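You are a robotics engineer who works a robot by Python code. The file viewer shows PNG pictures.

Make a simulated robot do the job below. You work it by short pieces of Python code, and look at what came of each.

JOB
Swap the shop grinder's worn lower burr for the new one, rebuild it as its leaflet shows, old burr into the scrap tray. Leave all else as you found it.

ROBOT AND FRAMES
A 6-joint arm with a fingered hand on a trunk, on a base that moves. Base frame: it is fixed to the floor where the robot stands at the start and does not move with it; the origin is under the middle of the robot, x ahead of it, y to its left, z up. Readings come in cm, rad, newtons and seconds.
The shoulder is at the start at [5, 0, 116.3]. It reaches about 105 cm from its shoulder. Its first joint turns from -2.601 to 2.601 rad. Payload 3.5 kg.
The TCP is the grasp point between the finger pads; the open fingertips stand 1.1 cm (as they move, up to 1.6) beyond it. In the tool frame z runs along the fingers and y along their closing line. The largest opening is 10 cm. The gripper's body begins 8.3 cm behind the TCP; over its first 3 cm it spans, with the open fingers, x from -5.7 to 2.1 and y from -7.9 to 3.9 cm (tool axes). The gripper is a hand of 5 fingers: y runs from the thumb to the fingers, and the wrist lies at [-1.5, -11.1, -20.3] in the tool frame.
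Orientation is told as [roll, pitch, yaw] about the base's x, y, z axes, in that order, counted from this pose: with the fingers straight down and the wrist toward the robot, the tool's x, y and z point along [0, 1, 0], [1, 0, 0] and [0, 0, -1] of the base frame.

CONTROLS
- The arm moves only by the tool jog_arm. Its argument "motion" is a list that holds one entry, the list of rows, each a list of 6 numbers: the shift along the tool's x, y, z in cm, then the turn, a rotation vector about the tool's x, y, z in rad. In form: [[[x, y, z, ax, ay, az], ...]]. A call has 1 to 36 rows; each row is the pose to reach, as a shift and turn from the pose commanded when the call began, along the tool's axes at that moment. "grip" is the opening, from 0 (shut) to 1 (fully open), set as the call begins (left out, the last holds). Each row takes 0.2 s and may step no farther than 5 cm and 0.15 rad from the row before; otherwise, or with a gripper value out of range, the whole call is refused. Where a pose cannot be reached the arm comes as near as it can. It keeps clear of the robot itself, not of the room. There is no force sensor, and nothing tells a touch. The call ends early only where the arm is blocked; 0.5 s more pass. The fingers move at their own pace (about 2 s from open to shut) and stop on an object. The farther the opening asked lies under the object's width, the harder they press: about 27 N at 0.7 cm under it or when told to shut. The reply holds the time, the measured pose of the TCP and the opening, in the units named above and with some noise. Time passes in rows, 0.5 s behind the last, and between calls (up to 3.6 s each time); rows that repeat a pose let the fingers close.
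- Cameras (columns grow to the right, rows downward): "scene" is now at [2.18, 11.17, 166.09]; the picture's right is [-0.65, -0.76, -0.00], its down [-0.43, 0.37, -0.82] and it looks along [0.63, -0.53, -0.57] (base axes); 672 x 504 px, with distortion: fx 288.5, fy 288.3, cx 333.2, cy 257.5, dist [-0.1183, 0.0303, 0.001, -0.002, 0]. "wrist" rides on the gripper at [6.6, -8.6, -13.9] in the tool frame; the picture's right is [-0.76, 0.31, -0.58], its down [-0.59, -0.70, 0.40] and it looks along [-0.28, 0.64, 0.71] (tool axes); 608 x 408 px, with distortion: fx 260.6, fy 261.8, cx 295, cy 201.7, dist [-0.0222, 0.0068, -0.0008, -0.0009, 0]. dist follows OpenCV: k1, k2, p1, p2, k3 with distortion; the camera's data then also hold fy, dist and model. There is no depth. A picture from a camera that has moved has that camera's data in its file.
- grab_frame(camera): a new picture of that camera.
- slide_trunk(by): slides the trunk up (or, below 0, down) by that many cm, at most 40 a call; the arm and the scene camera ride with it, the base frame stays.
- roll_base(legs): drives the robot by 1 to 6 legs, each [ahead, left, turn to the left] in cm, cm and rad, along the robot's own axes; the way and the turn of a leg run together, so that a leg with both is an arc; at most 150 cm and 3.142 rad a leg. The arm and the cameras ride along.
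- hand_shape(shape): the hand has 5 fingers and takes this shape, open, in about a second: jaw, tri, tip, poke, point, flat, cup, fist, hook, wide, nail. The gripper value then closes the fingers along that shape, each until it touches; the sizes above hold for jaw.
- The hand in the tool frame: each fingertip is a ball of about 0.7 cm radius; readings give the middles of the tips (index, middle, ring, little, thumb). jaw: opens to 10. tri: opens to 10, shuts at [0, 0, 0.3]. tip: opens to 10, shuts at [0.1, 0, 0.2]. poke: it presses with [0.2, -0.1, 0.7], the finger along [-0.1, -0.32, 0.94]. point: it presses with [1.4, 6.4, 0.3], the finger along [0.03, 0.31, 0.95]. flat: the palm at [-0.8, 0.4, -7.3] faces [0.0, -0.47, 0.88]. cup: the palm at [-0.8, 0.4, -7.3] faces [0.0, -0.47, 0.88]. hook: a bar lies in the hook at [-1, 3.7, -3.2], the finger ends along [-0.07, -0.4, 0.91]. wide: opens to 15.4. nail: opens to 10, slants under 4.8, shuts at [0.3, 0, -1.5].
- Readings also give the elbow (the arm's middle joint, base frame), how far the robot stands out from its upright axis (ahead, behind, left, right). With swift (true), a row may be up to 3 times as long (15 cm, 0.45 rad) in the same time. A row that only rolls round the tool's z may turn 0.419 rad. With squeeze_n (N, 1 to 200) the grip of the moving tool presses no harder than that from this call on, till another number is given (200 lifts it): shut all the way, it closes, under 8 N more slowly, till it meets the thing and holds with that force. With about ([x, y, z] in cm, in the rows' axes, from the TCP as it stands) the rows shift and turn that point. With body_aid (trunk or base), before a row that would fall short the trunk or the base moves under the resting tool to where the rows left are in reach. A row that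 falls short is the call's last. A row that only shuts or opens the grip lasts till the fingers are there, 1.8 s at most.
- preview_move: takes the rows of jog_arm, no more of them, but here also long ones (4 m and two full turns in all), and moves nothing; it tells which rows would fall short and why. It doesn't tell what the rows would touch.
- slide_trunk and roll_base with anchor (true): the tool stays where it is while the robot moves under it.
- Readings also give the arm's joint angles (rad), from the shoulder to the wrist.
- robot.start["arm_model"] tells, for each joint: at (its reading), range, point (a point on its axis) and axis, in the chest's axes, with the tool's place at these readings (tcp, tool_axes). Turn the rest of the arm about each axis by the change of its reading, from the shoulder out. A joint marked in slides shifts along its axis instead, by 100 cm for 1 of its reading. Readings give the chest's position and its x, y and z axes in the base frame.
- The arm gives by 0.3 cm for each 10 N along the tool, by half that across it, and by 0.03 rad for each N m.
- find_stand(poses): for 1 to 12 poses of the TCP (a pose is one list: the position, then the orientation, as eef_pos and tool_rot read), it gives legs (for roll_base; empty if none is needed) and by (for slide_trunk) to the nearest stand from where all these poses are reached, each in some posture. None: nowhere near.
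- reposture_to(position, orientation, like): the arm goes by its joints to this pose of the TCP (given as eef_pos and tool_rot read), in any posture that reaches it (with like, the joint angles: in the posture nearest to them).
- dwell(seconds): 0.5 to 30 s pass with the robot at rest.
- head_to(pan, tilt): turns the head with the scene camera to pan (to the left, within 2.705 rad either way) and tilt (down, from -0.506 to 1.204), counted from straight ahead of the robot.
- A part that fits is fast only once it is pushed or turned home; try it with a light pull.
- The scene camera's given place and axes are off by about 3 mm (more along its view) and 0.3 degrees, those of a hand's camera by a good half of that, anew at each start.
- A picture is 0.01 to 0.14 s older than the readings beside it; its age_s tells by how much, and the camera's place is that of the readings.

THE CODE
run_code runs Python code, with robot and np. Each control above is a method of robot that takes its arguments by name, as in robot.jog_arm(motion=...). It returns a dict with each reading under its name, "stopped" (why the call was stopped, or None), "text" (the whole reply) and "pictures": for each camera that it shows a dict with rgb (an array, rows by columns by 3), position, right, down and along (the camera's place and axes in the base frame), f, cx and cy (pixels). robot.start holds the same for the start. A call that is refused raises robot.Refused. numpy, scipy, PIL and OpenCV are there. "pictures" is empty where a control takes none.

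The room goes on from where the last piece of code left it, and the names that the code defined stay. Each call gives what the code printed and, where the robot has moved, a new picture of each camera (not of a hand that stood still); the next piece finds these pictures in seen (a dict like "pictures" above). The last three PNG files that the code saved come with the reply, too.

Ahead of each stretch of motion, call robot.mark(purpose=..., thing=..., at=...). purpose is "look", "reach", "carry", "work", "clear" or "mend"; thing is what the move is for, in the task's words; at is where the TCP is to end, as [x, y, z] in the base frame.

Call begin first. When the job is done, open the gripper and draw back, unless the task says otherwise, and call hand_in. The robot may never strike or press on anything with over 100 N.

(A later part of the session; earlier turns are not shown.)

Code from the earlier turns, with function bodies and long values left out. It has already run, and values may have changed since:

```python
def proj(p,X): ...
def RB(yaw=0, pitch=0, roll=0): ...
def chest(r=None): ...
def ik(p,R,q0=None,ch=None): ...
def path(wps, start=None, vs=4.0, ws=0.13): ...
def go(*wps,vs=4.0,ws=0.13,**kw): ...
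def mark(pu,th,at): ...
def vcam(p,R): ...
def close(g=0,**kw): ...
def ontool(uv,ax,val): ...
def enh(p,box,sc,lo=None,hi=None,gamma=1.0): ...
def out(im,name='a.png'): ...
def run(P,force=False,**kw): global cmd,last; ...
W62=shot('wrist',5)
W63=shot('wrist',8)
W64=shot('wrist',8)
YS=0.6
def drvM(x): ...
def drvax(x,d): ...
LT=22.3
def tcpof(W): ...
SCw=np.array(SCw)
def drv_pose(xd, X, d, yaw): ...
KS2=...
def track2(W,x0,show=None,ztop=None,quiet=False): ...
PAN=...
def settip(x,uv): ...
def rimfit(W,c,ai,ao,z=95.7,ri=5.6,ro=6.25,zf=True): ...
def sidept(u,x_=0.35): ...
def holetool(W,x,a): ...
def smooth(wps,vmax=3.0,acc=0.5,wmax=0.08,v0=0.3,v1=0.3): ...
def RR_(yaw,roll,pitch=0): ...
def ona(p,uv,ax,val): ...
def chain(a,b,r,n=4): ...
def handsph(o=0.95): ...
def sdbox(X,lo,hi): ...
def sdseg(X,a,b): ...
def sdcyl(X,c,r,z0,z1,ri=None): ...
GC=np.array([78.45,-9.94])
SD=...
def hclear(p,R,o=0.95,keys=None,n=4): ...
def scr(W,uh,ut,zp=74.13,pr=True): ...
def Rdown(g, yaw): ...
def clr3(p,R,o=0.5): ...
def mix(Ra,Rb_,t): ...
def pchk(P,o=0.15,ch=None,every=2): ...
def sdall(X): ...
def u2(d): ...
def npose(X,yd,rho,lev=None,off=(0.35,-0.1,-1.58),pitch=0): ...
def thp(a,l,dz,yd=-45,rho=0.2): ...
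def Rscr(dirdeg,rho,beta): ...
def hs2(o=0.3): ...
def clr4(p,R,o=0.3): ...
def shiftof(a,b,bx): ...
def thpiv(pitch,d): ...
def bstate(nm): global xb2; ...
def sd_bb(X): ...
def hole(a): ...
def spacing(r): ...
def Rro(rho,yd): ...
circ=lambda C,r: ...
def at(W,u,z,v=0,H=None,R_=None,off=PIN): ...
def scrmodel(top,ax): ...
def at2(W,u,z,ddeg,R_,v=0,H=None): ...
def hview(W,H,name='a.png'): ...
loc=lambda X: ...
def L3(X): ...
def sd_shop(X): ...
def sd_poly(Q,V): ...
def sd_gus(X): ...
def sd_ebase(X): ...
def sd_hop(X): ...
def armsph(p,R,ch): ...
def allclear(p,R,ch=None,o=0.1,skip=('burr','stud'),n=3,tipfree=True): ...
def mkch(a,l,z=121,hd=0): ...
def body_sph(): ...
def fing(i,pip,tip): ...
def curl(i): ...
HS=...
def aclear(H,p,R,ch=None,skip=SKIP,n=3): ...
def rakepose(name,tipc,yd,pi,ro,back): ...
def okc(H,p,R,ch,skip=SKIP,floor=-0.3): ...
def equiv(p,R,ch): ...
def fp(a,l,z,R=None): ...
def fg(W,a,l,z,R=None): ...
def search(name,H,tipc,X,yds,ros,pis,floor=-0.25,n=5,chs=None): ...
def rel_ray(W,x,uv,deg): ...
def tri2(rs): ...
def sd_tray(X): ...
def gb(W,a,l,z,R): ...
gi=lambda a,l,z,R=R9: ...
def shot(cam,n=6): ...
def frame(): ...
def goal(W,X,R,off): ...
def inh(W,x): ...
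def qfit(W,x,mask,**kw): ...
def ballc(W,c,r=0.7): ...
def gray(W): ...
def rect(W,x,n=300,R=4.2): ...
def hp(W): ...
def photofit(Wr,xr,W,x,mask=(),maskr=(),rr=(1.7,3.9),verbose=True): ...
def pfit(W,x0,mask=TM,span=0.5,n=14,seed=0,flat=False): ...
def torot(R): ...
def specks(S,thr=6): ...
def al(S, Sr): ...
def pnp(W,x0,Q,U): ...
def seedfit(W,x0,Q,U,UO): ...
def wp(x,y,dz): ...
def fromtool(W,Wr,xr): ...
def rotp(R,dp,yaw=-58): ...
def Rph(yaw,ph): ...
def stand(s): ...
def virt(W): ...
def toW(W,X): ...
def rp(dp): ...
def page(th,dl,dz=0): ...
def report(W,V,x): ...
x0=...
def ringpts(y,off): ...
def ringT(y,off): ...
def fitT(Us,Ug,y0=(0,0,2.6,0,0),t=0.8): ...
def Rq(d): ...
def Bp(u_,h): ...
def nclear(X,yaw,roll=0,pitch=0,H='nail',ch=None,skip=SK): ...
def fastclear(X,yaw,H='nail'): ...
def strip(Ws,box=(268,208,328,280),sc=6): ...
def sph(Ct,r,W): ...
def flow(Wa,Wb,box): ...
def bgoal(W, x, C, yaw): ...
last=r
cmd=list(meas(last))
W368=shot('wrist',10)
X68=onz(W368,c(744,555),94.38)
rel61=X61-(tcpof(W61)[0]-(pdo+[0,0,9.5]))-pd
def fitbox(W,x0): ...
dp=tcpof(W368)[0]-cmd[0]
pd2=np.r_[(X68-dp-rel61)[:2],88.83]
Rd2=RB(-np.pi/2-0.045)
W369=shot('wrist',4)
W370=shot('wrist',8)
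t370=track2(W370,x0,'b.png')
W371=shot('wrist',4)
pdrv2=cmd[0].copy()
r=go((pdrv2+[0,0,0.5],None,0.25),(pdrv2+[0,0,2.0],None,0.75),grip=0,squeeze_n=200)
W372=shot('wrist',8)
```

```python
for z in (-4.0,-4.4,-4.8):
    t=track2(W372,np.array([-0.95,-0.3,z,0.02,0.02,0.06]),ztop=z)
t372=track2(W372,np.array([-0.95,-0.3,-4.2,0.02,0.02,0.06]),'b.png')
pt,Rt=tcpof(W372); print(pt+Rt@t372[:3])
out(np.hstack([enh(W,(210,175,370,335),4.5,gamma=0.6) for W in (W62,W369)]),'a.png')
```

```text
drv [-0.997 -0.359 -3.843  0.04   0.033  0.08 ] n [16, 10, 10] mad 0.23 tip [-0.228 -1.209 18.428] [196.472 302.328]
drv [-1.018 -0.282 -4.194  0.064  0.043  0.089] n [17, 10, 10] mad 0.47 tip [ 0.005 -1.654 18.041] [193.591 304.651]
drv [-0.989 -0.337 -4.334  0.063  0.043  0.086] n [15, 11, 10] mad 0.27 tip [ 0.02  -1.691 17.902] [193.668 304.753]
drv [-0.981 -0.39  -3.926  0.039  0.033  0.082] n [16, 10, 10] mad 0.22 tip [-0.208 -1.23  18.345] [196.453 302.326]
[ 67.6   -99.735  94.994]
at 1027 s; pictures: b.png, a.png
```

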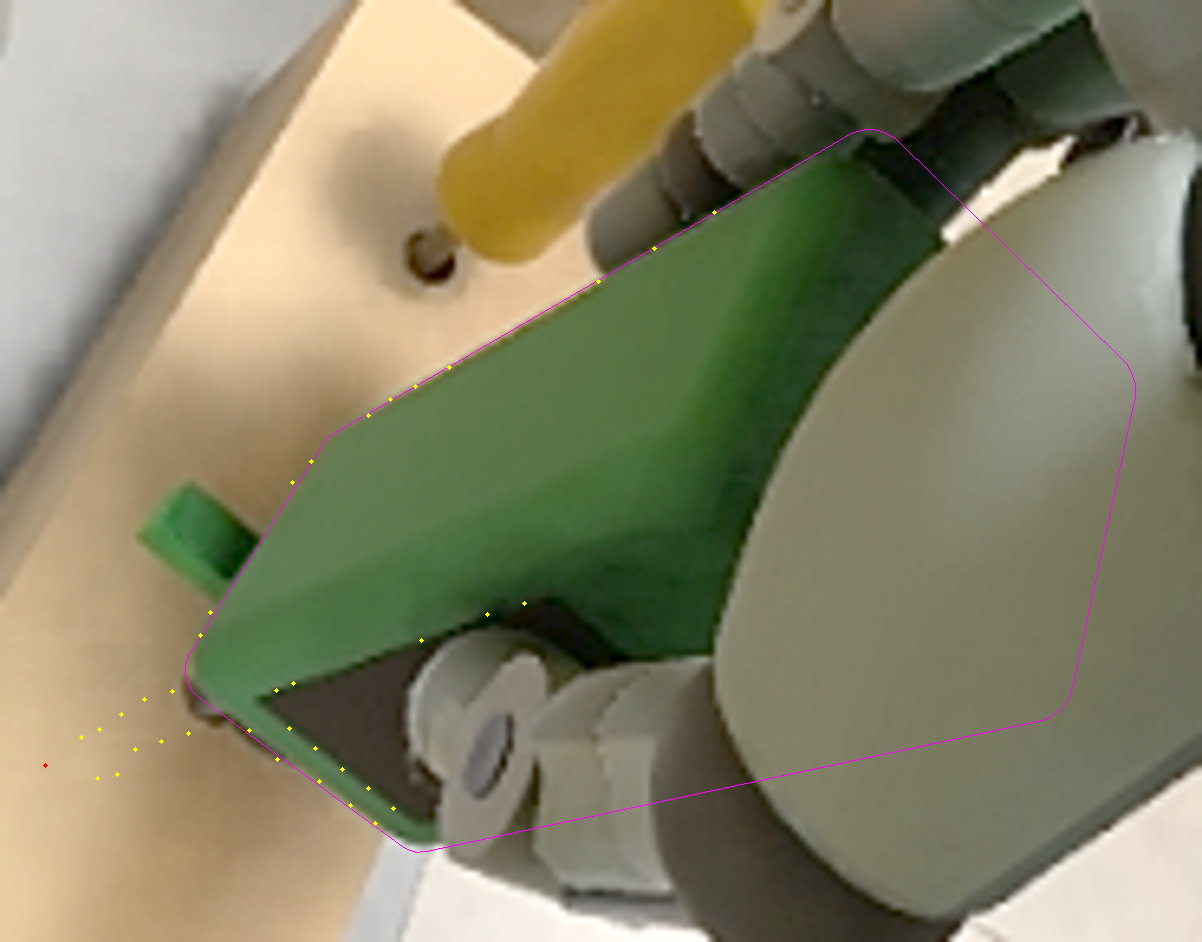

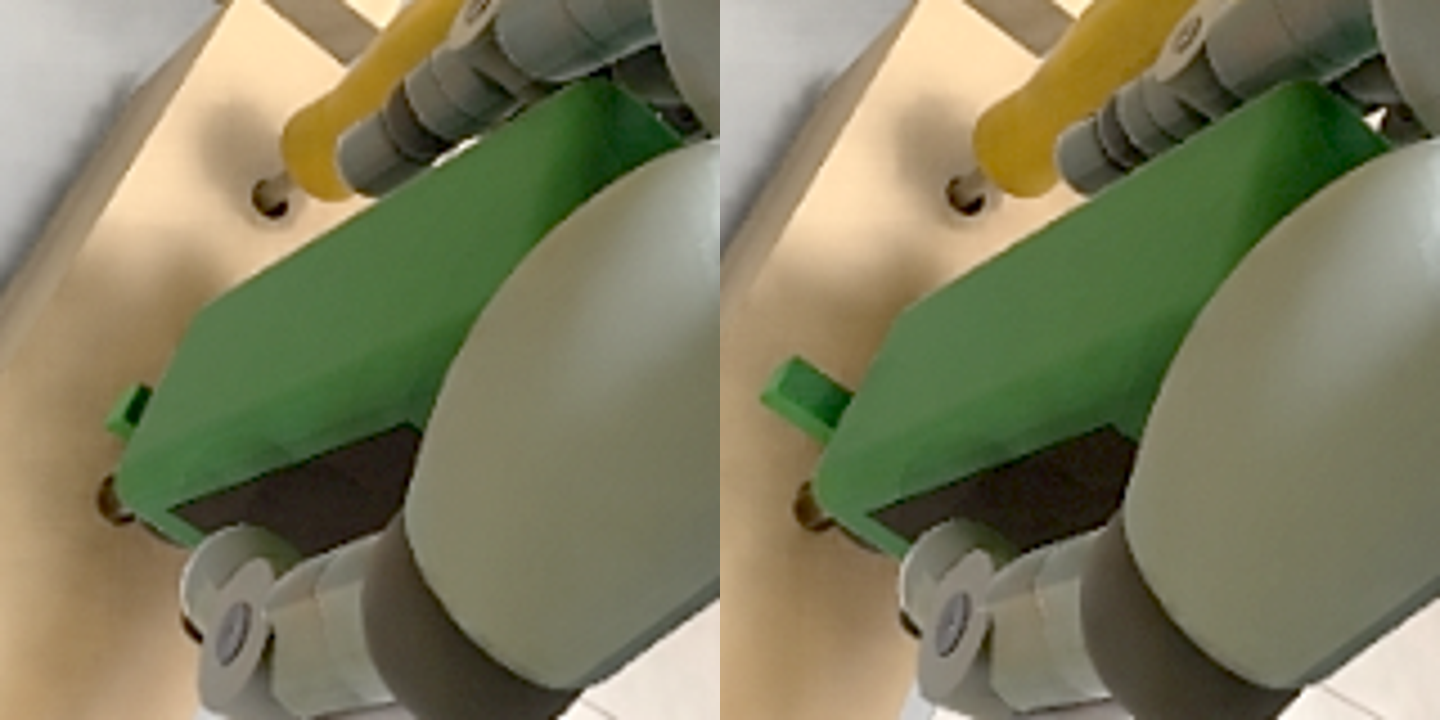

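```python
pd3=np.array([68.72,-99.80,88.92]); Rd3=RB(-np.pi/2-0.03)
mark('mend','power driver',pd3)
r=run([(cmd[0].copy(),cmd[1].copy())]*3+path([(pd3+[0,0,1.0],Rd3,0.6),(pd3,Rd3,0.5)]),grip=0.58)
W373=shot('wrist',4)
close(0,squeeze_n=200)
W374=shot('wrist',8)
out(np.vstack([np.hstack([enh(W,(210,175,370,335),3.8,gamma=0.6) for W in Ws]) for Ws in ((W62,W63),(W373,W374))]),'a.png')
t374=track2(W374,x0)
```

```text
t 1029.3 pos [ 68.546 -99.717  88.79 ] err [-0.174  0.083 -0.13 ] rerr [ 4. -1. -1.] gap 5.83 q [0.822, 1.414, 0.0, 0.232, -0.536, -1.002, 0.997]
t 1030.8 pos [ 68.522 -99.704  88.81 ] err [-0.198  0.096 -0.11 ] rerr [ 4. -1. -1.] gap 4.87 q [0.822, 1.414, 0.0, 0.232, -0.536, -1.002, 0.997]
tips [[0.6, 3.08, 0.42], [-1.14, 2.41, 0.26], [-2.79, 2.16, 0.12], [-4.34, 2.41, -1.16], [0.1, -3.11, 0.23]]
drv [-1.198 -0.745 -6.212  0.008  0.041  0.136] n [12, 8, 8] mad 0.23 tip [-0.28  -0.865 16.069] [205.282 296.943]
at 1031 s; pictures: scene, wrist, a.png
```

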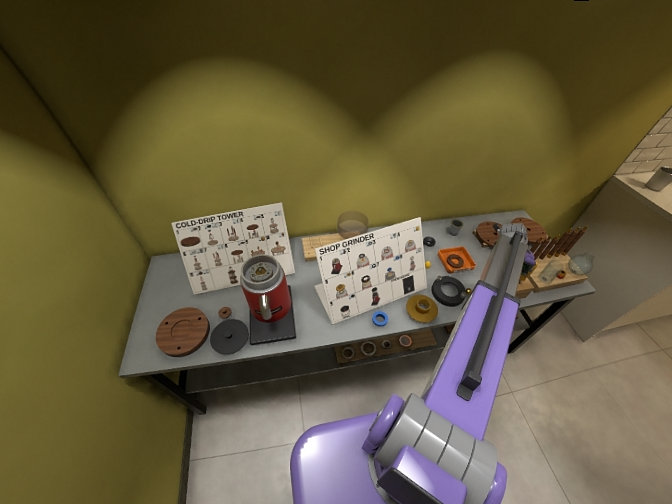

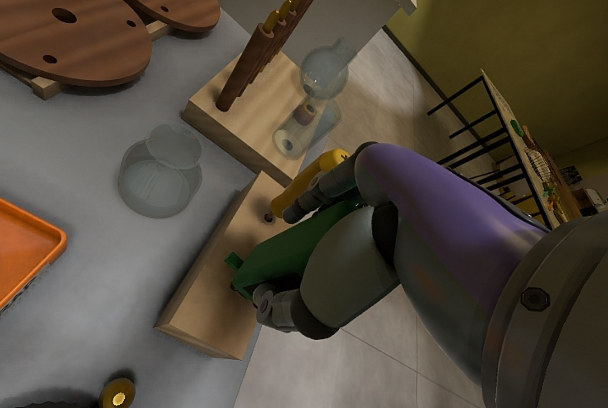

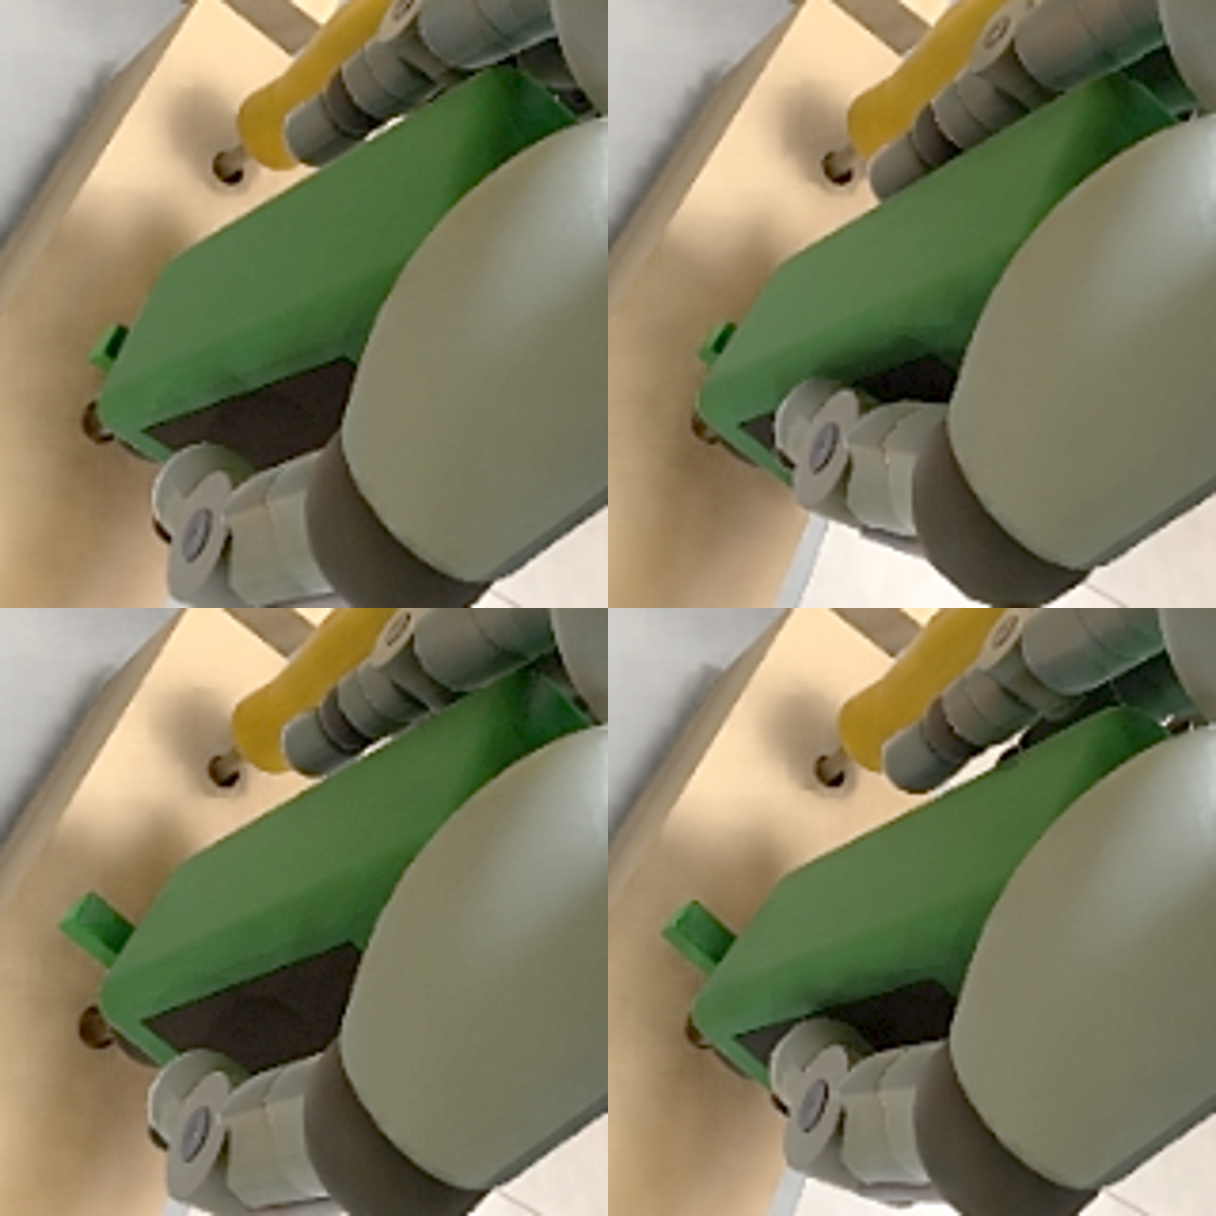

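```python
pn=cmd[0]+[0,0,0.5]; RR=cmd[1].copy()
r=run([(pn,RR)]*6,grip=0); print(r['fingertips'])
W375=shot('wrist',8); t375=track2(W375,x0)
out(np.hstack([enh(W,(210,175,370,335),3,gamma=0.6) for W in (W63,W374,W375)]),'a.png')
```

```text
t 1032.4 pos [ 68.667 -99.984  89.17 ] err [-0.053 -0.184 -0.25 ] rerr [ 6. -0. -1.] gap 3.08 q [0.824, 1.421, 0.0, 0.234, -0.531, -1.009, 0.99]
[[0.66, 2.5, 0.39], [-1.18, 2.44, 0.43], [-2.81, 2.19, 0.02], [-4.22, 2.14, -1.14], [0.28, -2.48, 0.29]]
drv [-1.109 -0.366 -6.072  0.025  0.03   0.213] n [15, 9, 10] mad 0.38 tip [-0.377 -0.855 16.211] [205.654 297.473]
at 1032 s; pictures: scene, wrist, a.png
```

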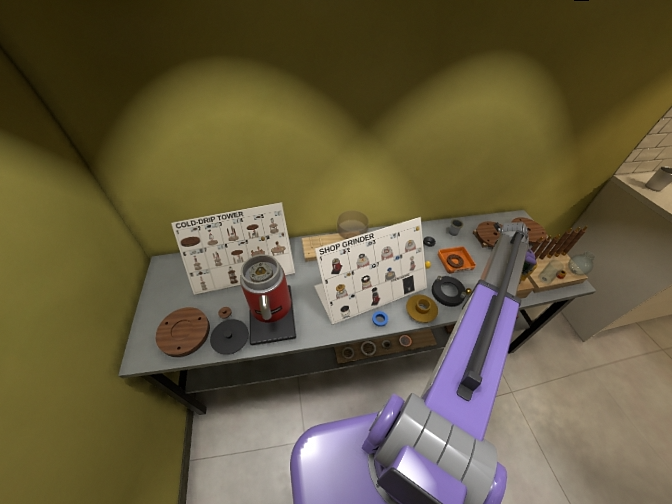

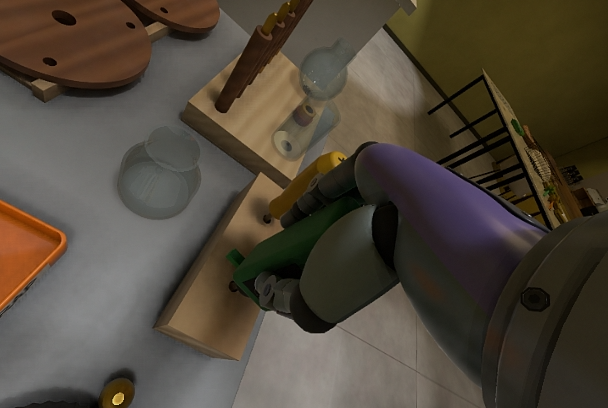

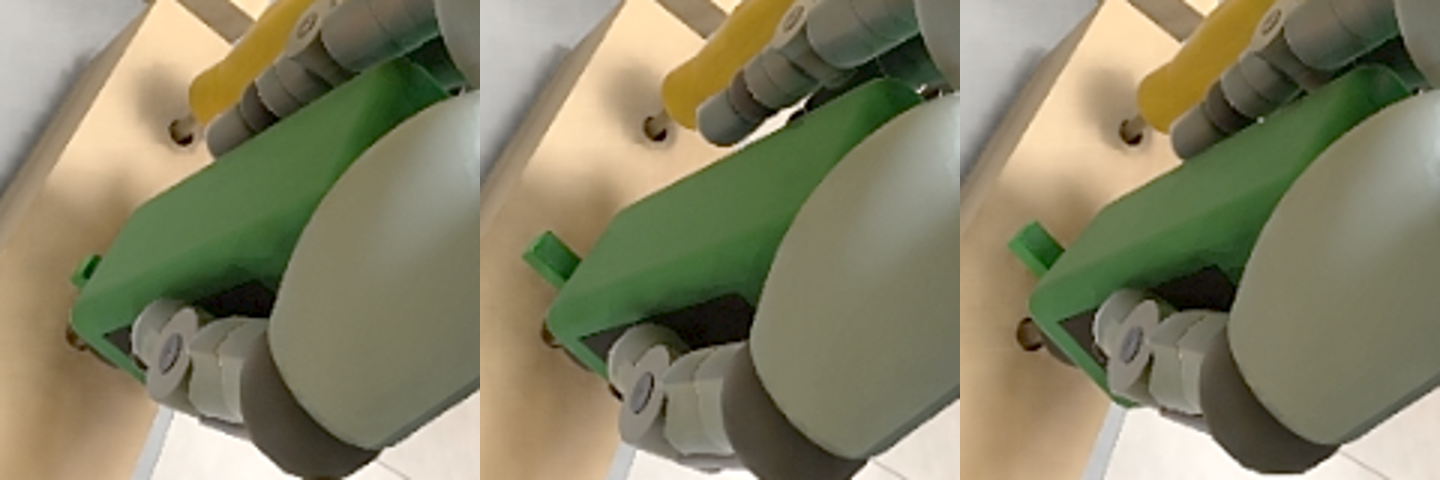

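```python
pdrv2=cmd[0].copy(); Rdrv2=cmd[1].copy()
mark('carry','power driver',pdrv2+[0,0,10])
r=go((pdrv2+[0,0,1.5],None,0.75),(pdrv2+[0,0,10],None,2.2)); print(r['fingertips'])
W376=shot('wrist',12); t376=track2(W376,t375,'b.png')
out(enh(W376,(180,255,260,320),13,gamma=0.7),'a.png')
```

```text
t 1034.1 pos [ 68.803 -99.881  99.45 ] err [ 0.083 -0.081  0.03 ] rerr [ 4. -1. -1.] gap 3.03 q [0.822, 1.564, 0.0, 0.225, -0.494, -1.131, 0.913]
[[0.61, 2.55, 0.38], [-1.22, 2.46, 0.5], [-2.79, 2.16, -0.02], [-4.22, 2.14, -1.14], [0.03, -2.43, 0.34]]
drv [-1.229 -0.656 -5.868 -0.02   0.048  0.191] n [15, 8, 10] mad 0.1 tip [-0.21  -0.118 16.403] [207.26  290.802]
at 1034 s; pictures: scene, wrist, b.png, a.png
```

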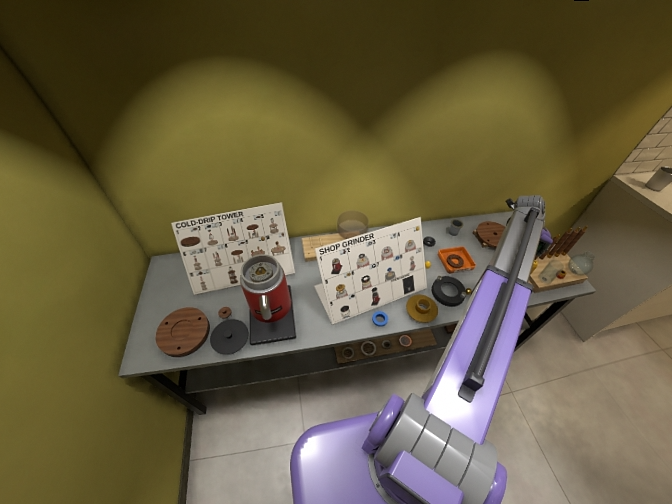

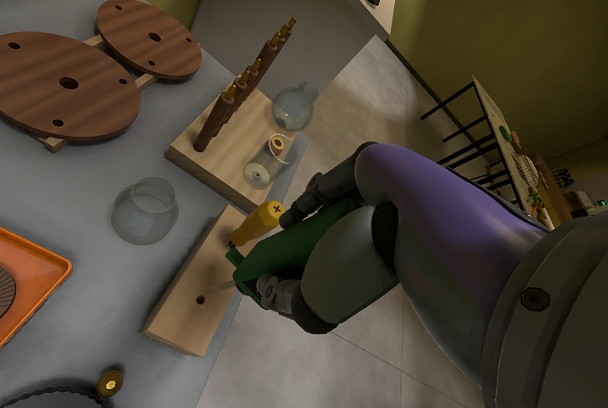

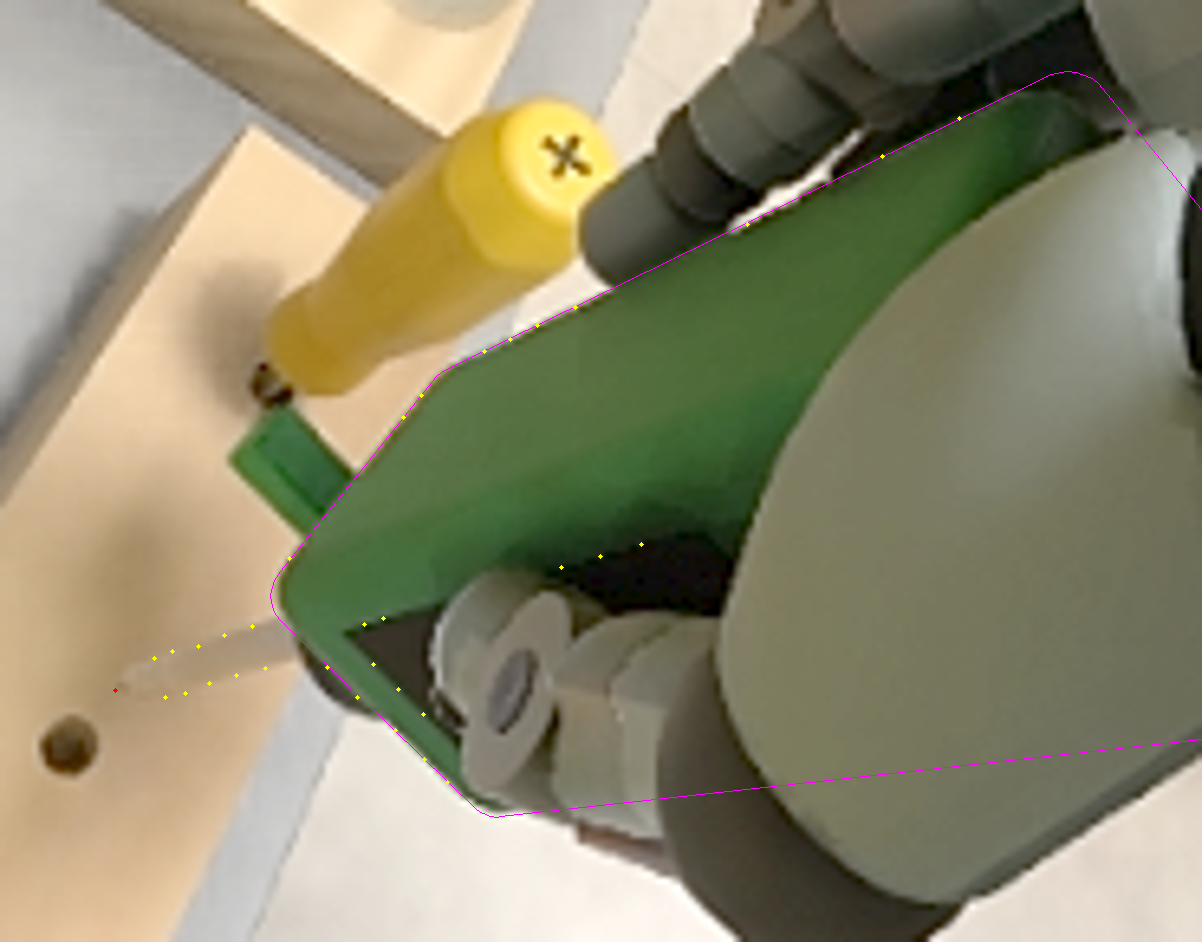

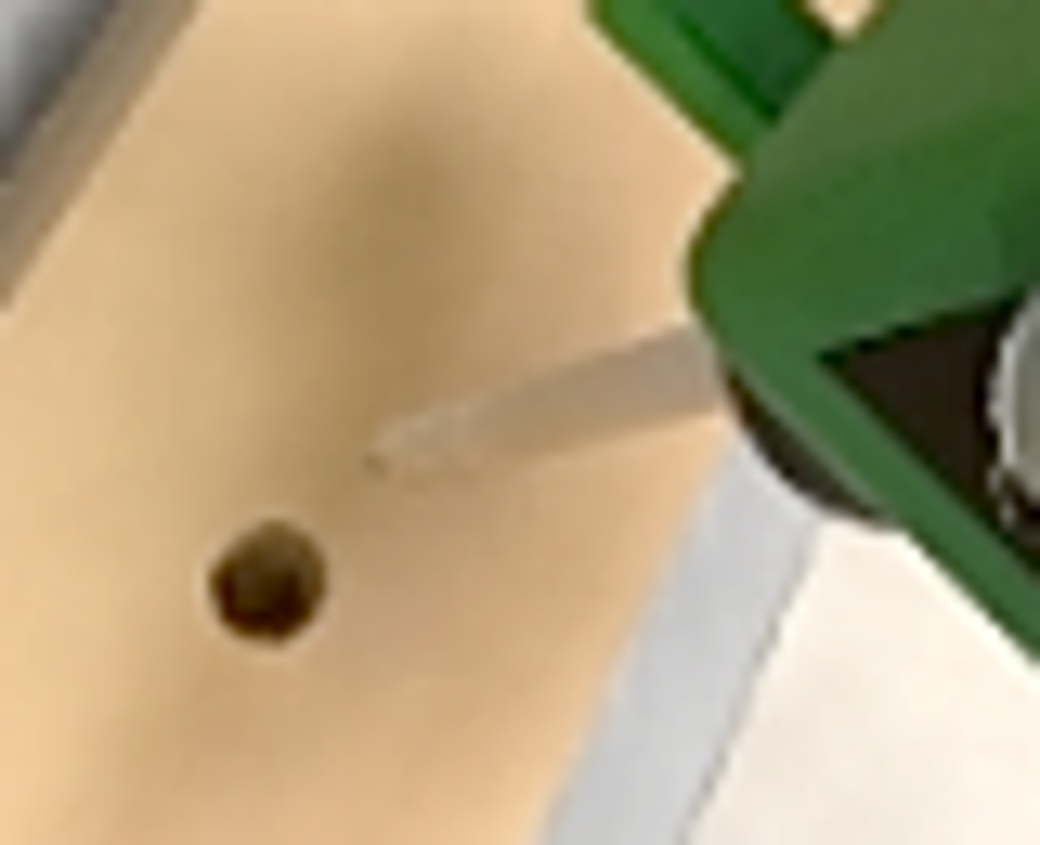

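```python
xd=settip(t376,(207.5,290.4)); print(xd,drvax(xd,LT))
# slide end from the picture
for d in (11.3,11.65):
    zt=drvax(xd,d)[2]; X=ontool((229.2,251.0),2,zt); print(d,(drvM(xd).T@(X-drvax(xd,d))).round(2))
YF=np.radians(-42)
_,Rl=drv_pose(xd,[0,0,0],11.65,YF); exf=(Rl@drvM(xd))[:,0]; print(exf,np.degrees(np.arctan2(exf[1],exf[0])))
Gc=np.array([78.46,-9.95,0])
def bump2(rho,z): return drv_pose(xd,Gc-rho*exf*[1,1,0]+[0,0,z],11.65,YF)
def drvsph(xd):
    M=drvM(xd); S=[]
    for d in np.arange(1.5,10,1.5):
        for i in (-1,1):
            for j in (-1,1): S.append([*(drvax(xd,d)+M@np.array([i*1.0,j*1.0,0])),1.25])
    S+=[[*drvax(xd,d),1.7] for d in (11,12,13)]+[[*drvax(xd,d),0.4] for d in np.arange(14,22.4,1)]
    return np.array(S)
HD=np.r_[HS['jaw'],drvsph(xd)]
tp=lambda X,y: drv_pose(xd,X,LT,np.radians(y))
wps=[tp((68.3,-88,84),-88),tp((70,-65,85),-80),tp((71.2,-42,86),-72),tp((70.6,-27,83.5),-56),bump2(11.6,91.0),bump2(10.7,90.6)]
P=smooth(wps,vmax=4.2,acc=0.55,wmax=0.1,v0=0.5,v1=0.35); print(len(P)); q=None
for p,Rr in P:
    q,bad=ik(p,Rr,q); print((p+Rr@drvax(xd,LT)).round(1),bad,aclear(HD,p,Rr,chest(),skip=('burr','bb','drv','stud'),n=2))
print(SD.keys())
```

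```text
[-1.229 -0.674 -5.867 -0.023  0.048  0.191] [-0.211 -0.069 16.401]
11.3 [ 3.02  0.08 -0.15]
11.65 [ 2.96 -0.09 -0.15]
[ 0.798  0.603 -0.   ] 37.0567428048433
27
[ 68.5 -98.9  83.1] [] [(4.1, 'block', [-0.0, -0.0, 16.0]), (10.9, 'bench', [-0.0, -0.0, 16.0])]
[ 68.5 -97.6  83.2] [] [(4.2, 'block', [-0.0, -0.0, 16.0]), (11.1, 'bench', [-0.0, -0.0, 16.0])]
[ 68.4 -95.7  83.4] [] [(4.4, 'block', [-0.0, -0.0, 16.0]), (11.2, 'bench', [-0.0, -0.0, 16.0])]
[ 68.4 -93.3  83.6] [] [(4.7, 'block', [-0.0, -0.0, 16.0]), (9.9, 'post2', [-0.0, -0.0, 16.0])]
[ 68.3 -90.3  83.8] [] [(6.1, 'block', [-0.0, -0.0, 16.0]), (8.0, 'post2', [-0.0, -0.0, 16.0])]
[ 68.4 -86.9  84.1] [] [(6.7, 'post2', [-0.0, -0.0, 16.0]), (8.7, 'block', [-0.0, -0.0, 16.0])]
[ 68.6 -83.   84.3] [] [(6.7, 'post2', [-0.0, -0.0, 16.0]), (9.4, 'collar', [-0.0, -0.0, 16.0])]
[ 68.9 -78.9  84.4] [] [(7.9, 'post2', [-0.0, -0.0, 16.0]), (9.5, 'collar', [-0.0, -0.0, 16.0])]
[ 69.3 -74.8  84.6] [] [(9.5, 'carrier', [-0.0, -0.0, 16.0]), (9.7, 'collar', [-0.0, -0.0, 16.0])]
[ 69.6 -70.7  84.8] [] [(8.3, 'carrier', [-0.0, -0.0, 16.0]), (10.4, 'collar', [-0.0, -0.0, 16.0])]
[ 69.9 -66.6  84.9] [] [(8.2, 'carrier', [-0.0, -0.0, 16.0]), (10.2, 'shop', [-0.0, -0.0, 16.0])]
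[ 70.2 -62.5  85.1] [] [(8.8, 'carrier', [-0.0, -0.0, 16.0]), (9.3, 'shop', [-0.0, -0.0, 16.0])]
[ 70.4 -58.4  85.3] [] [(8.4, 'shop', [-0.0, -0.0, 16.0]), (10.7, 'carrier', [-0.0, -0.0, 16.0])]
[ 70.7 -54.4  85.6] [] [(7.5, 'shop', [-0.0, -0.0, 16.0]), (11.9, 'ring', [-0.0, -0.0, 16.0])]
[ 71.  -50.3  85.8] [] [(6.6, 'shop', [-0.0, -0.0, 16.0]), (12.5, 'gus', [-0.0, -0.0, 16.0])]
[ 71.1 -46.2  85.9] [] [(5.7, 'shop', [-0.0, -0.0, 16.0]), (8.8, 'gus', [-0.0, -0.0, 16.0])]
[ 71.2 -42.1  86. ] [] [(4.9, 'shop', [-0.0, -0.0, 16.0]), (5.7, 'gus', [-0.0, -0.0, 16.0])]
[ 71.1 -38.   85.7] [] [(4.0, 'shop', [-0.0, -0.0, 16.0]), (4.1, 'gus', [-0.0, -0.0, 16.0])]
[ 71.  -34.   85.1] [] [(3.1, 'shop', [-0.0, -0.0, 16.0]), (5.3, 'gus', [-0.0, -0.0, 16.0])]
[ 70.8 -30.1  84.2] [] [(2.1, 'shop', [-0.0, -0.0, 16.0]), (8.3, 'gus', [-0.0, -0.0, 16.0])]
[ 70.6 -26.5  83.4] [] [(3.9, 'shop', [-0.0, -0.0, 16.0]), (7.3, 'body', [0.0, -6.0, 0.0])]
[ 70.1 -23.4  82.6] [] [(5.0, 'shop', [1.0, 6.0, 0.0]), (5.8, 'body', [0.0, -6.0, 0.0])]
[ 69.7 -20.9  81.9] [] [(4.2, 'body', [0.0, -1.0, 2.0]), (5.2, 'rim', [0.0, -1.0, 3.0])]
[ 69.4 -18.9  81.2] [] [(3.0, 'body', [0.0, -1.0, 2.0]), (4.1, 'rim', [0.0, -1.0, 3.0])]
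[ 69.2 -17.5  80.6] [] [(2.4, 'body', [0.0, -1.0, 2.0]), (3.4, 'rim', [0.0, -1.0, 2.0])]
[ 69.4 -16.7  80.2] [] [(1.8, 'body', [-0.0, 1.0, 2.0]), (2.8, 'rim', [-0.0, 1.0, 2.0])]
[ 69.9 -16.4  80. ] [] [(1.2, 'body', [0.0, -1.0, 2.0]), (2.2, 'rim', [0.0, -1.0, 2.0])]
dict_keys(['spout', 'body', 'rim', 'burr', 'stud', 'plate', 'bench', 'shop', 'cold', 'bb', 'gus', 'ebase', 'hop', 'board', 'ball1', 'ball2', 'cap', 'tray', 'drv', 'wall', 'strain', 'wash', 'cup', 'collar', 'post1', 'post2', 'carrier', 'ring', 'block', 'ball0'])
at 1034 s; pictures: none, as the robot has not moved
```

```python
wps=[tp((68.3,-88,84),-88),tp((70,-65,85),-80),tp((70.8,-42,86.2),-72),tp((70.0,-27,84.2),-57),bump2(11.6,91.0),bump2(10.7,90.6)]
P=smooth(wps,vmax=4.2,acc=0.55,wmax=0.1,v0=0.5,v1=0.35)
print(min(aclear(HD,p,Rr,chest(),skip=('burr','bb','drv','stud','body','rim'),n=1)[0] for p,Rr in P))
mark('carry','power driver',P[-1][0])
r=run(P); print(r['fingertips'])
W377=shot('wrist',10); t377=track2(W377,xd)
out(enh(W377,(150,170,330,330),6,gamma=0.7),'a.png')
```

```text
(2.9, 'shop', [-0.0, -0.0, 16.0])
t 1040.6 pos [ 70.93  -16.086  96.48 ] err [-0.014 -0.057  0.163] rerr [2. 0. 4.] gap 2.88 q [-0.55, 1.51, 0.0, 0.045, -0.611, -1.398, 1.36]
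[[0.6, 2.43, 0.42], [-1.22, 2.46, 0.5], [-2.76, 2.19, 0.2], [-4.22, 2.14, -1.14], [0.03, -2.43, 0.34]]
drv [-1.51  -0.767 -5.763 -0.024  0.084  0.217] n [13, 9, 10] mad 0.07 tip [ 0.292 -0.038 16.452] [203.645 287.97 ]
at 1041 s; pictures: scene, wrist, a.png
```

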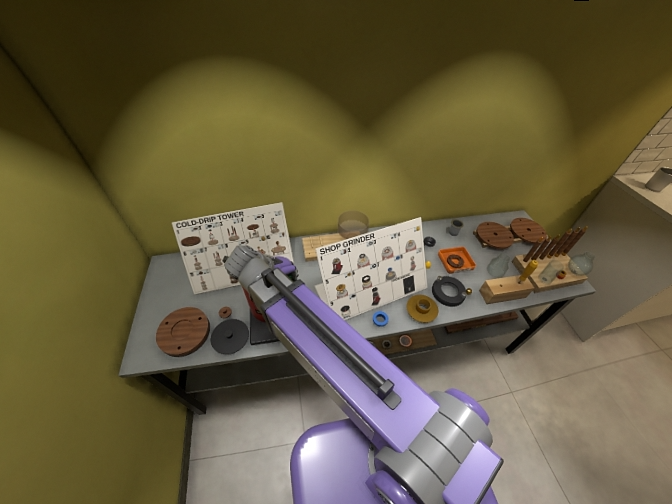

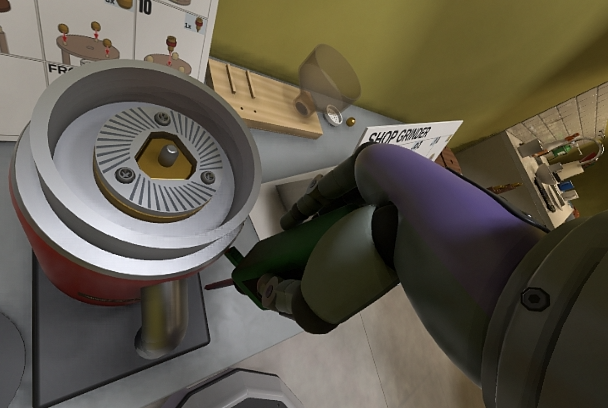

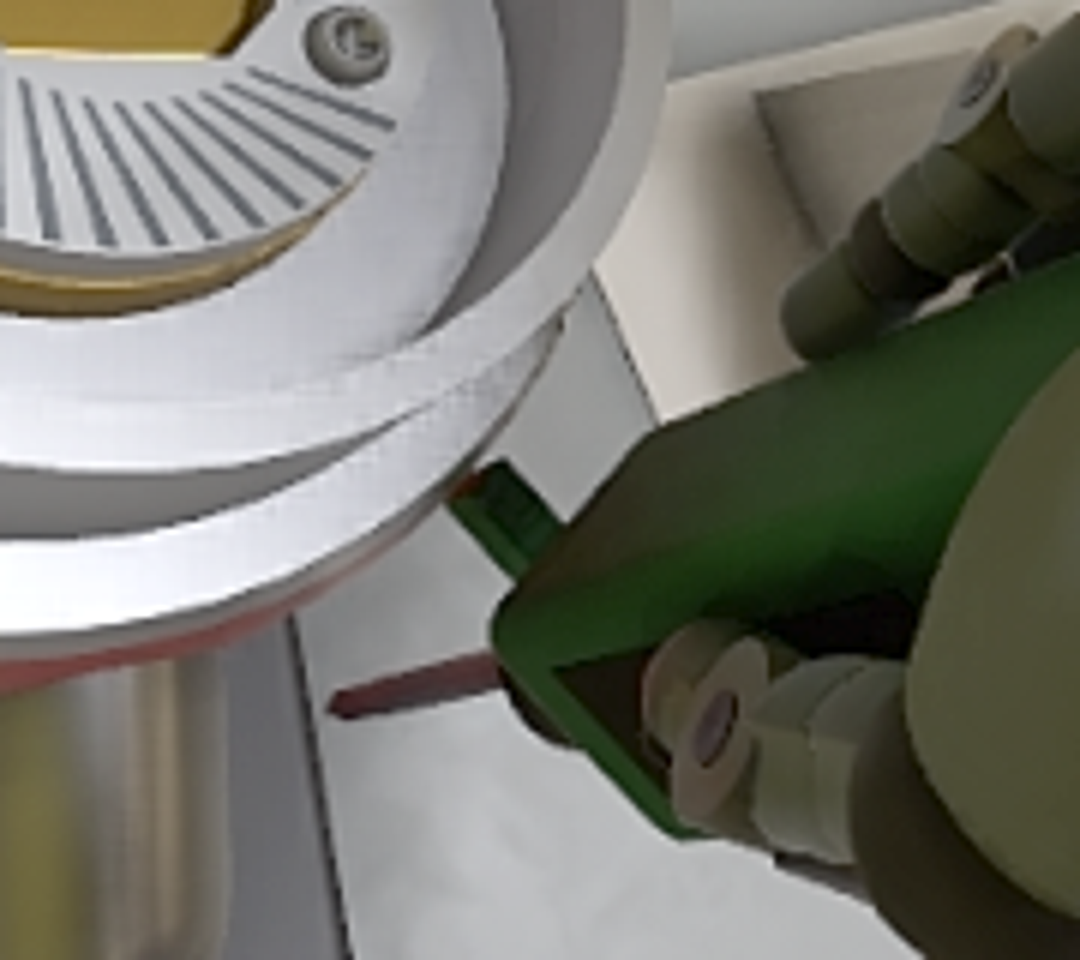

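```python
xr=rimfit(W377,GC,np.arange(-140,200,20),np.arange(-100,100,20))
x377=pfit(W377,np.r_[xr[:3]-[0,0,1.25],0,0,0.01],mask=[],span=0.05); print(x377[:3]-xr[:3])
pt,Rt=tcpof(W377); A=pt+Rt@drvax(t377,11.65); e=(Rt@drvM(t377))[:,0]
print('axis radius',np.linalg.norm((A-xr[:3])[:2]),'z',A[2],'dir',np.degrees(np.arctan2(e[1],e[0])),np.degrees(np.arctan2(*(xr[:3]-A)[1::-1])), 'end radius',np.linalg.norm((A+3*e-xr[:3])[:2]))
T0=pt+Rt@drvax(t377,10.5); print('body bottom radius',np.linalg.norm((T0-xr[:3])[:2])-2,T0[2])
u=proj(W377,x377[:3]).astype(int)
out(enh(W377,(u[0]-70,u[1]-58,u[0]+70,u[1]+62),8,gamma=0.7),'a.png'); print(u)
```

```text
rim [78.527 -9.881 95.547] 0.43
 ri [5.59 5.62 5.58 5.58 5.61 5.64 5.61 5.63 5.64 5.62 5.61 5.61 5.6  5.6  5.6  5.6  5.62]
 ro [6.22 6.22 6.38 6.21 6.22 6.22 6.22 6.26 6.22 6.21]
pfit [78.499 -9.879 94.289] [-0.1 -0.3  0.8] n 1347 rms 0.27 inh (array([9.64, 1.44, 1.67]), array([-0.045, -0.037, -0.998]))
[-0.027  0.002 -1.258]
axis radius 10.578490598965091 z 90.62461151584276 dir 35.66125724313967 37.37735344589455 end radius 7.58241910000616
body bottom radius 8.62124072528481 91.77379748274392
[167 156]
at 1041 s; pictures: a.png
```

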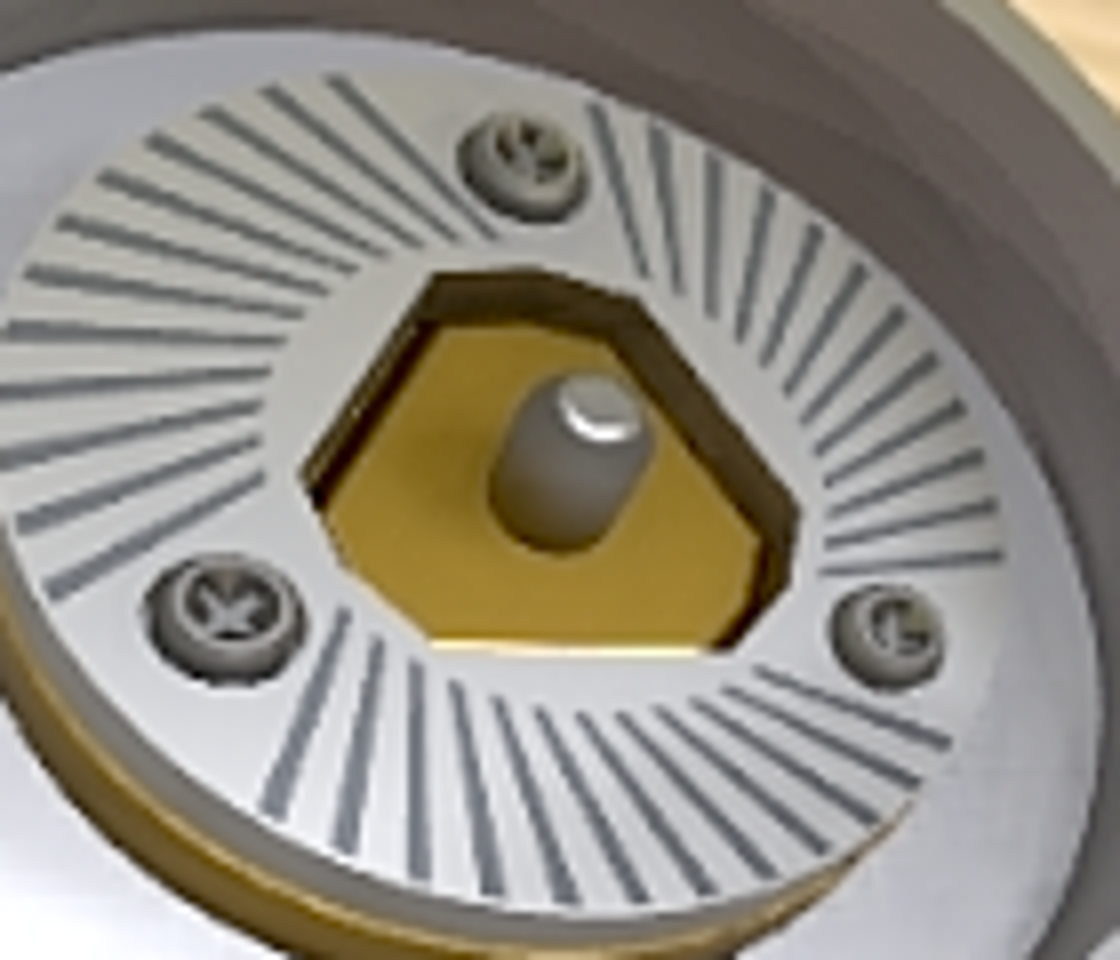

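```python
pp=cmd[0].copy(); RR=cmd[1].copy(); ee=exf*[1,1,0]
mark('work',"driver's direction slide",pp+1.3*ee)
r=run([(pp+s*ee,RR) for s in (0.3,0.65,1.0,1.3)]); print(r['fingertips'])
W378=shot('wrist',8); t378=track2(W378,t377)
out(np.hstack([enh(W,(190,210,290,320),7,gamma=0.7) for W in (W377,W378)]),'a.png')
```

```text
t 1041.9 pos [ 71.953 -15.314  96.45 ] err [-0.029 -0.068  0.133] rerr [2. 2. 3.] gap 2.87 q [-0.553, 1.511, 0.0, 0.058, -0.613, -1.403, 1.36]
[[0.43, 2.36, 0.43], [-1.22, 2.46, 0.5], [-2.76, 2.19, 0.2], [-4.22, 2.14, -1.14], [-0.05, -2.48, 0.29]]
drv [-1.568 -0.779 -5.863 -0.021  0.089  0.207] n [9, 8, 10] mad 0.1 tip [ 0.362 -0.098 16.343] [203.147 287.99 ]
at 1042 s; pictures: scene, wrist, a.png
```

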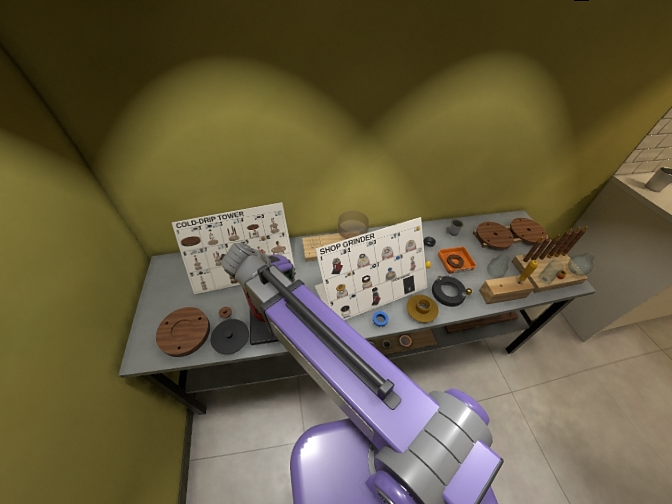

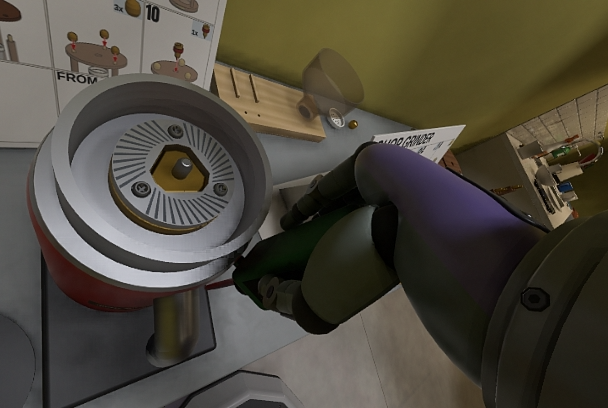

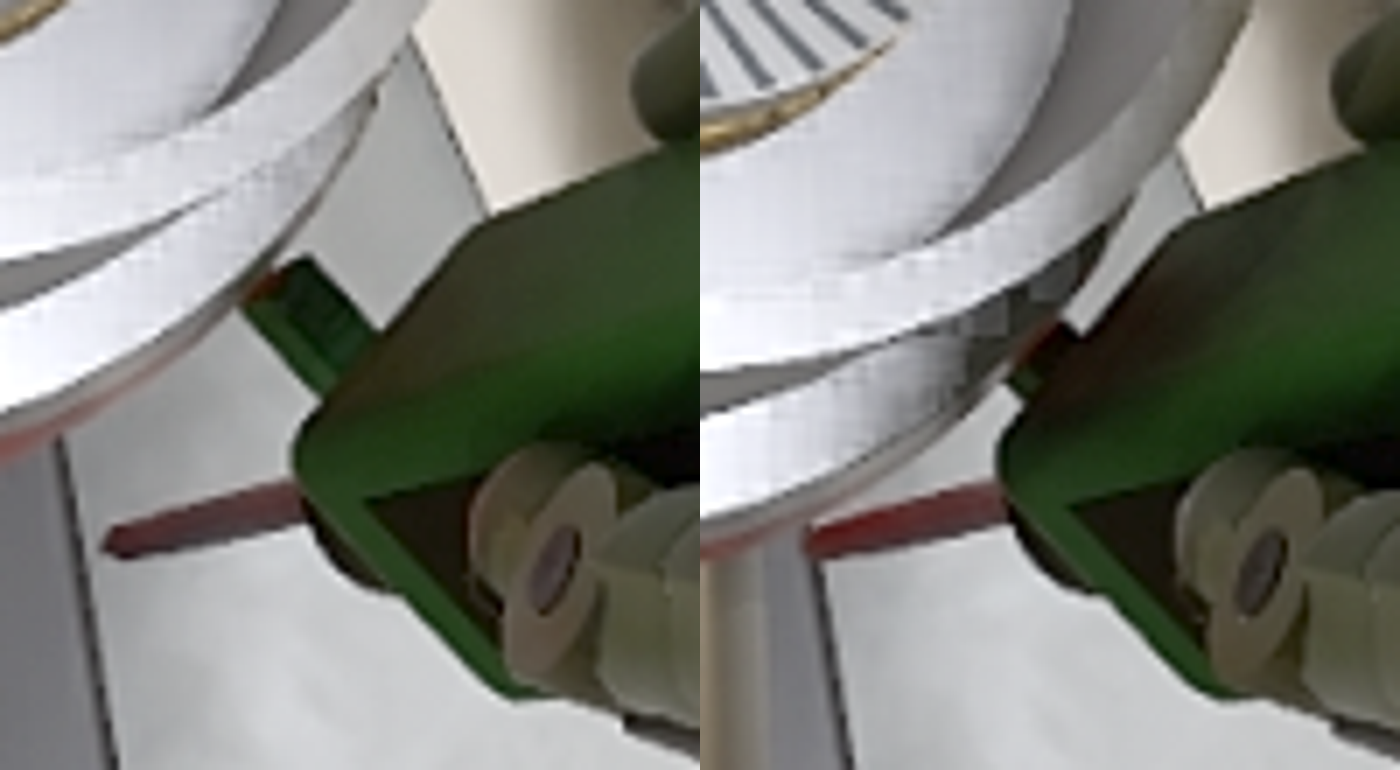

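```python
xd=t378.copy()
SO=np.array([[2.81*np.cos(np.radians(a+0.8))-0.026,2.81*np.sin(np.radians(a+0.8))+0.003,-1.25+0.33] for a in (0,120,240)])  # head tops from the rim centre
Rc0=np.array([78.49,-9.92,95.62]); YW=-30
tp=lambda X,y: drv_pose(xd,X,LT,np.radians(y))
wps=[(pp+0.1*ee+[0,0,0.6],RR),tp((69.3,-16.9,86),-42),tp((69.8,-16.6,94.5),-40),tp((72.5,-15.0,98.3),-35),tp(Rc0+SO[2]+[-0.6,-0.3,3.3],YW),tp(Rc0+SO[2]+[0,0,1.0],YW)]
P=smooth(wps,vmax=3.0,acc=0.45,wmax=0.08,v0=0.5,v1=0.3); print(len(P)); q=None
HD=np.r_[HS['jaw'],drvsph(xd)]
for p,Rr in P:
    q,bad=ik(p,Rr,q); print((p+Rr@drvax(xd,LT)).round(1),bad,aclear(HD,p,Rr,chest(),skip=('burr','bb','drv'),n=2))
```

```text
15
[ 70.8 -15.6  80.2] [] [(0.5, 'body', [0.0, -1.0, 3.0]), (1.6, 'rim', [0.0, -1.0, 3.0])]
[ 70.2 -16.   81. ] [] [(1.2, 'body', [0.0, -1.0, 3.0]), (2.3, 'rim', [0.0, -1.0, 3.0])]
[ 69.8 -16.4  82.4] [] [(1.9, 'body', [-0.0, 1.0, 3.0]), (2.7, 'rim', [0.0, -1.0, 3.0])]
[ 69.5 -16.7  84.3] [] [(2.3, 'body', [-0.0, -0.0, 7.0]), (3.4, 'rim', [0.0, -1.0, 3.0])]
[ 69.3 -16.9  86.6] [] [(2.5, 'body', [-0.0, -0.0, 7.0]), (3.6, 'rim', [-0.0, -0.0, 7.0])]
[ 69.4 -16.9  89.3] [] [(3.6, 'body', [0.0, -0.0, 16.0]), (4.3, 'rim', [-0.0, -0.0, 7.0])]
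[ 69.6 -16.8  92.2] [] [(3.5, 'body', [-0.0, -0.0, 12.0]), (4.6, 'rim', [0.0, -0.0, 13.0])]
[ 69.9 -16.5  95. ] [] [(3.1, 'body', [0.0, -0.0, 16.0]), (4.1, 'rim', [0.0, -0.0, 16.0])]
[ 71.2 -15.8  97.4] [] [(3.3, 'rim', [0.0, -0.0, 16.0]), (4.7, 'body', [0.0, -0.0, 16.0])]
[ 73.1 -14.7  98.3] [] [(2.7, 'rim', [0.0, -0.0, 16.0]), (5.6, 'body', [0.0, -0.0, 16.0])]
[ 74.9 -13.6  98.2] [] [(2.5, 'rim', [0.0, -0.0, 16.0]), (5.1, 'stud', [0.0, -0.0, 16.0])]
[ 76.3 -12.7  98. ] [] [(3.0, 'rim', [0.0, -0.0, 16.0]), (3.8, 'stud', [0.0, -0.0, 16.0])]
[ 76.9 -12.4  97.1] [] [(2.7, 'stud', [0.0, -0.0, 16.0]), (2.8, 'rim', [0.0, -0.0, 16.0])]
[ 77.1 -12.4  96.2] [] [(2.1, 'stud', [0.0, -0.0, 16.0]), (2.5, 'rim', [0.0, -0.0, 16.0])]
[ 77.1 -12.4  95.7] [] [(1.9, 'stud', [0.0, -0.0, 16.0]), (2.4, 'rim', [0.0, -0.0, 16.0])]
at 1042 s; pictures: none, as the robot has not moved
```

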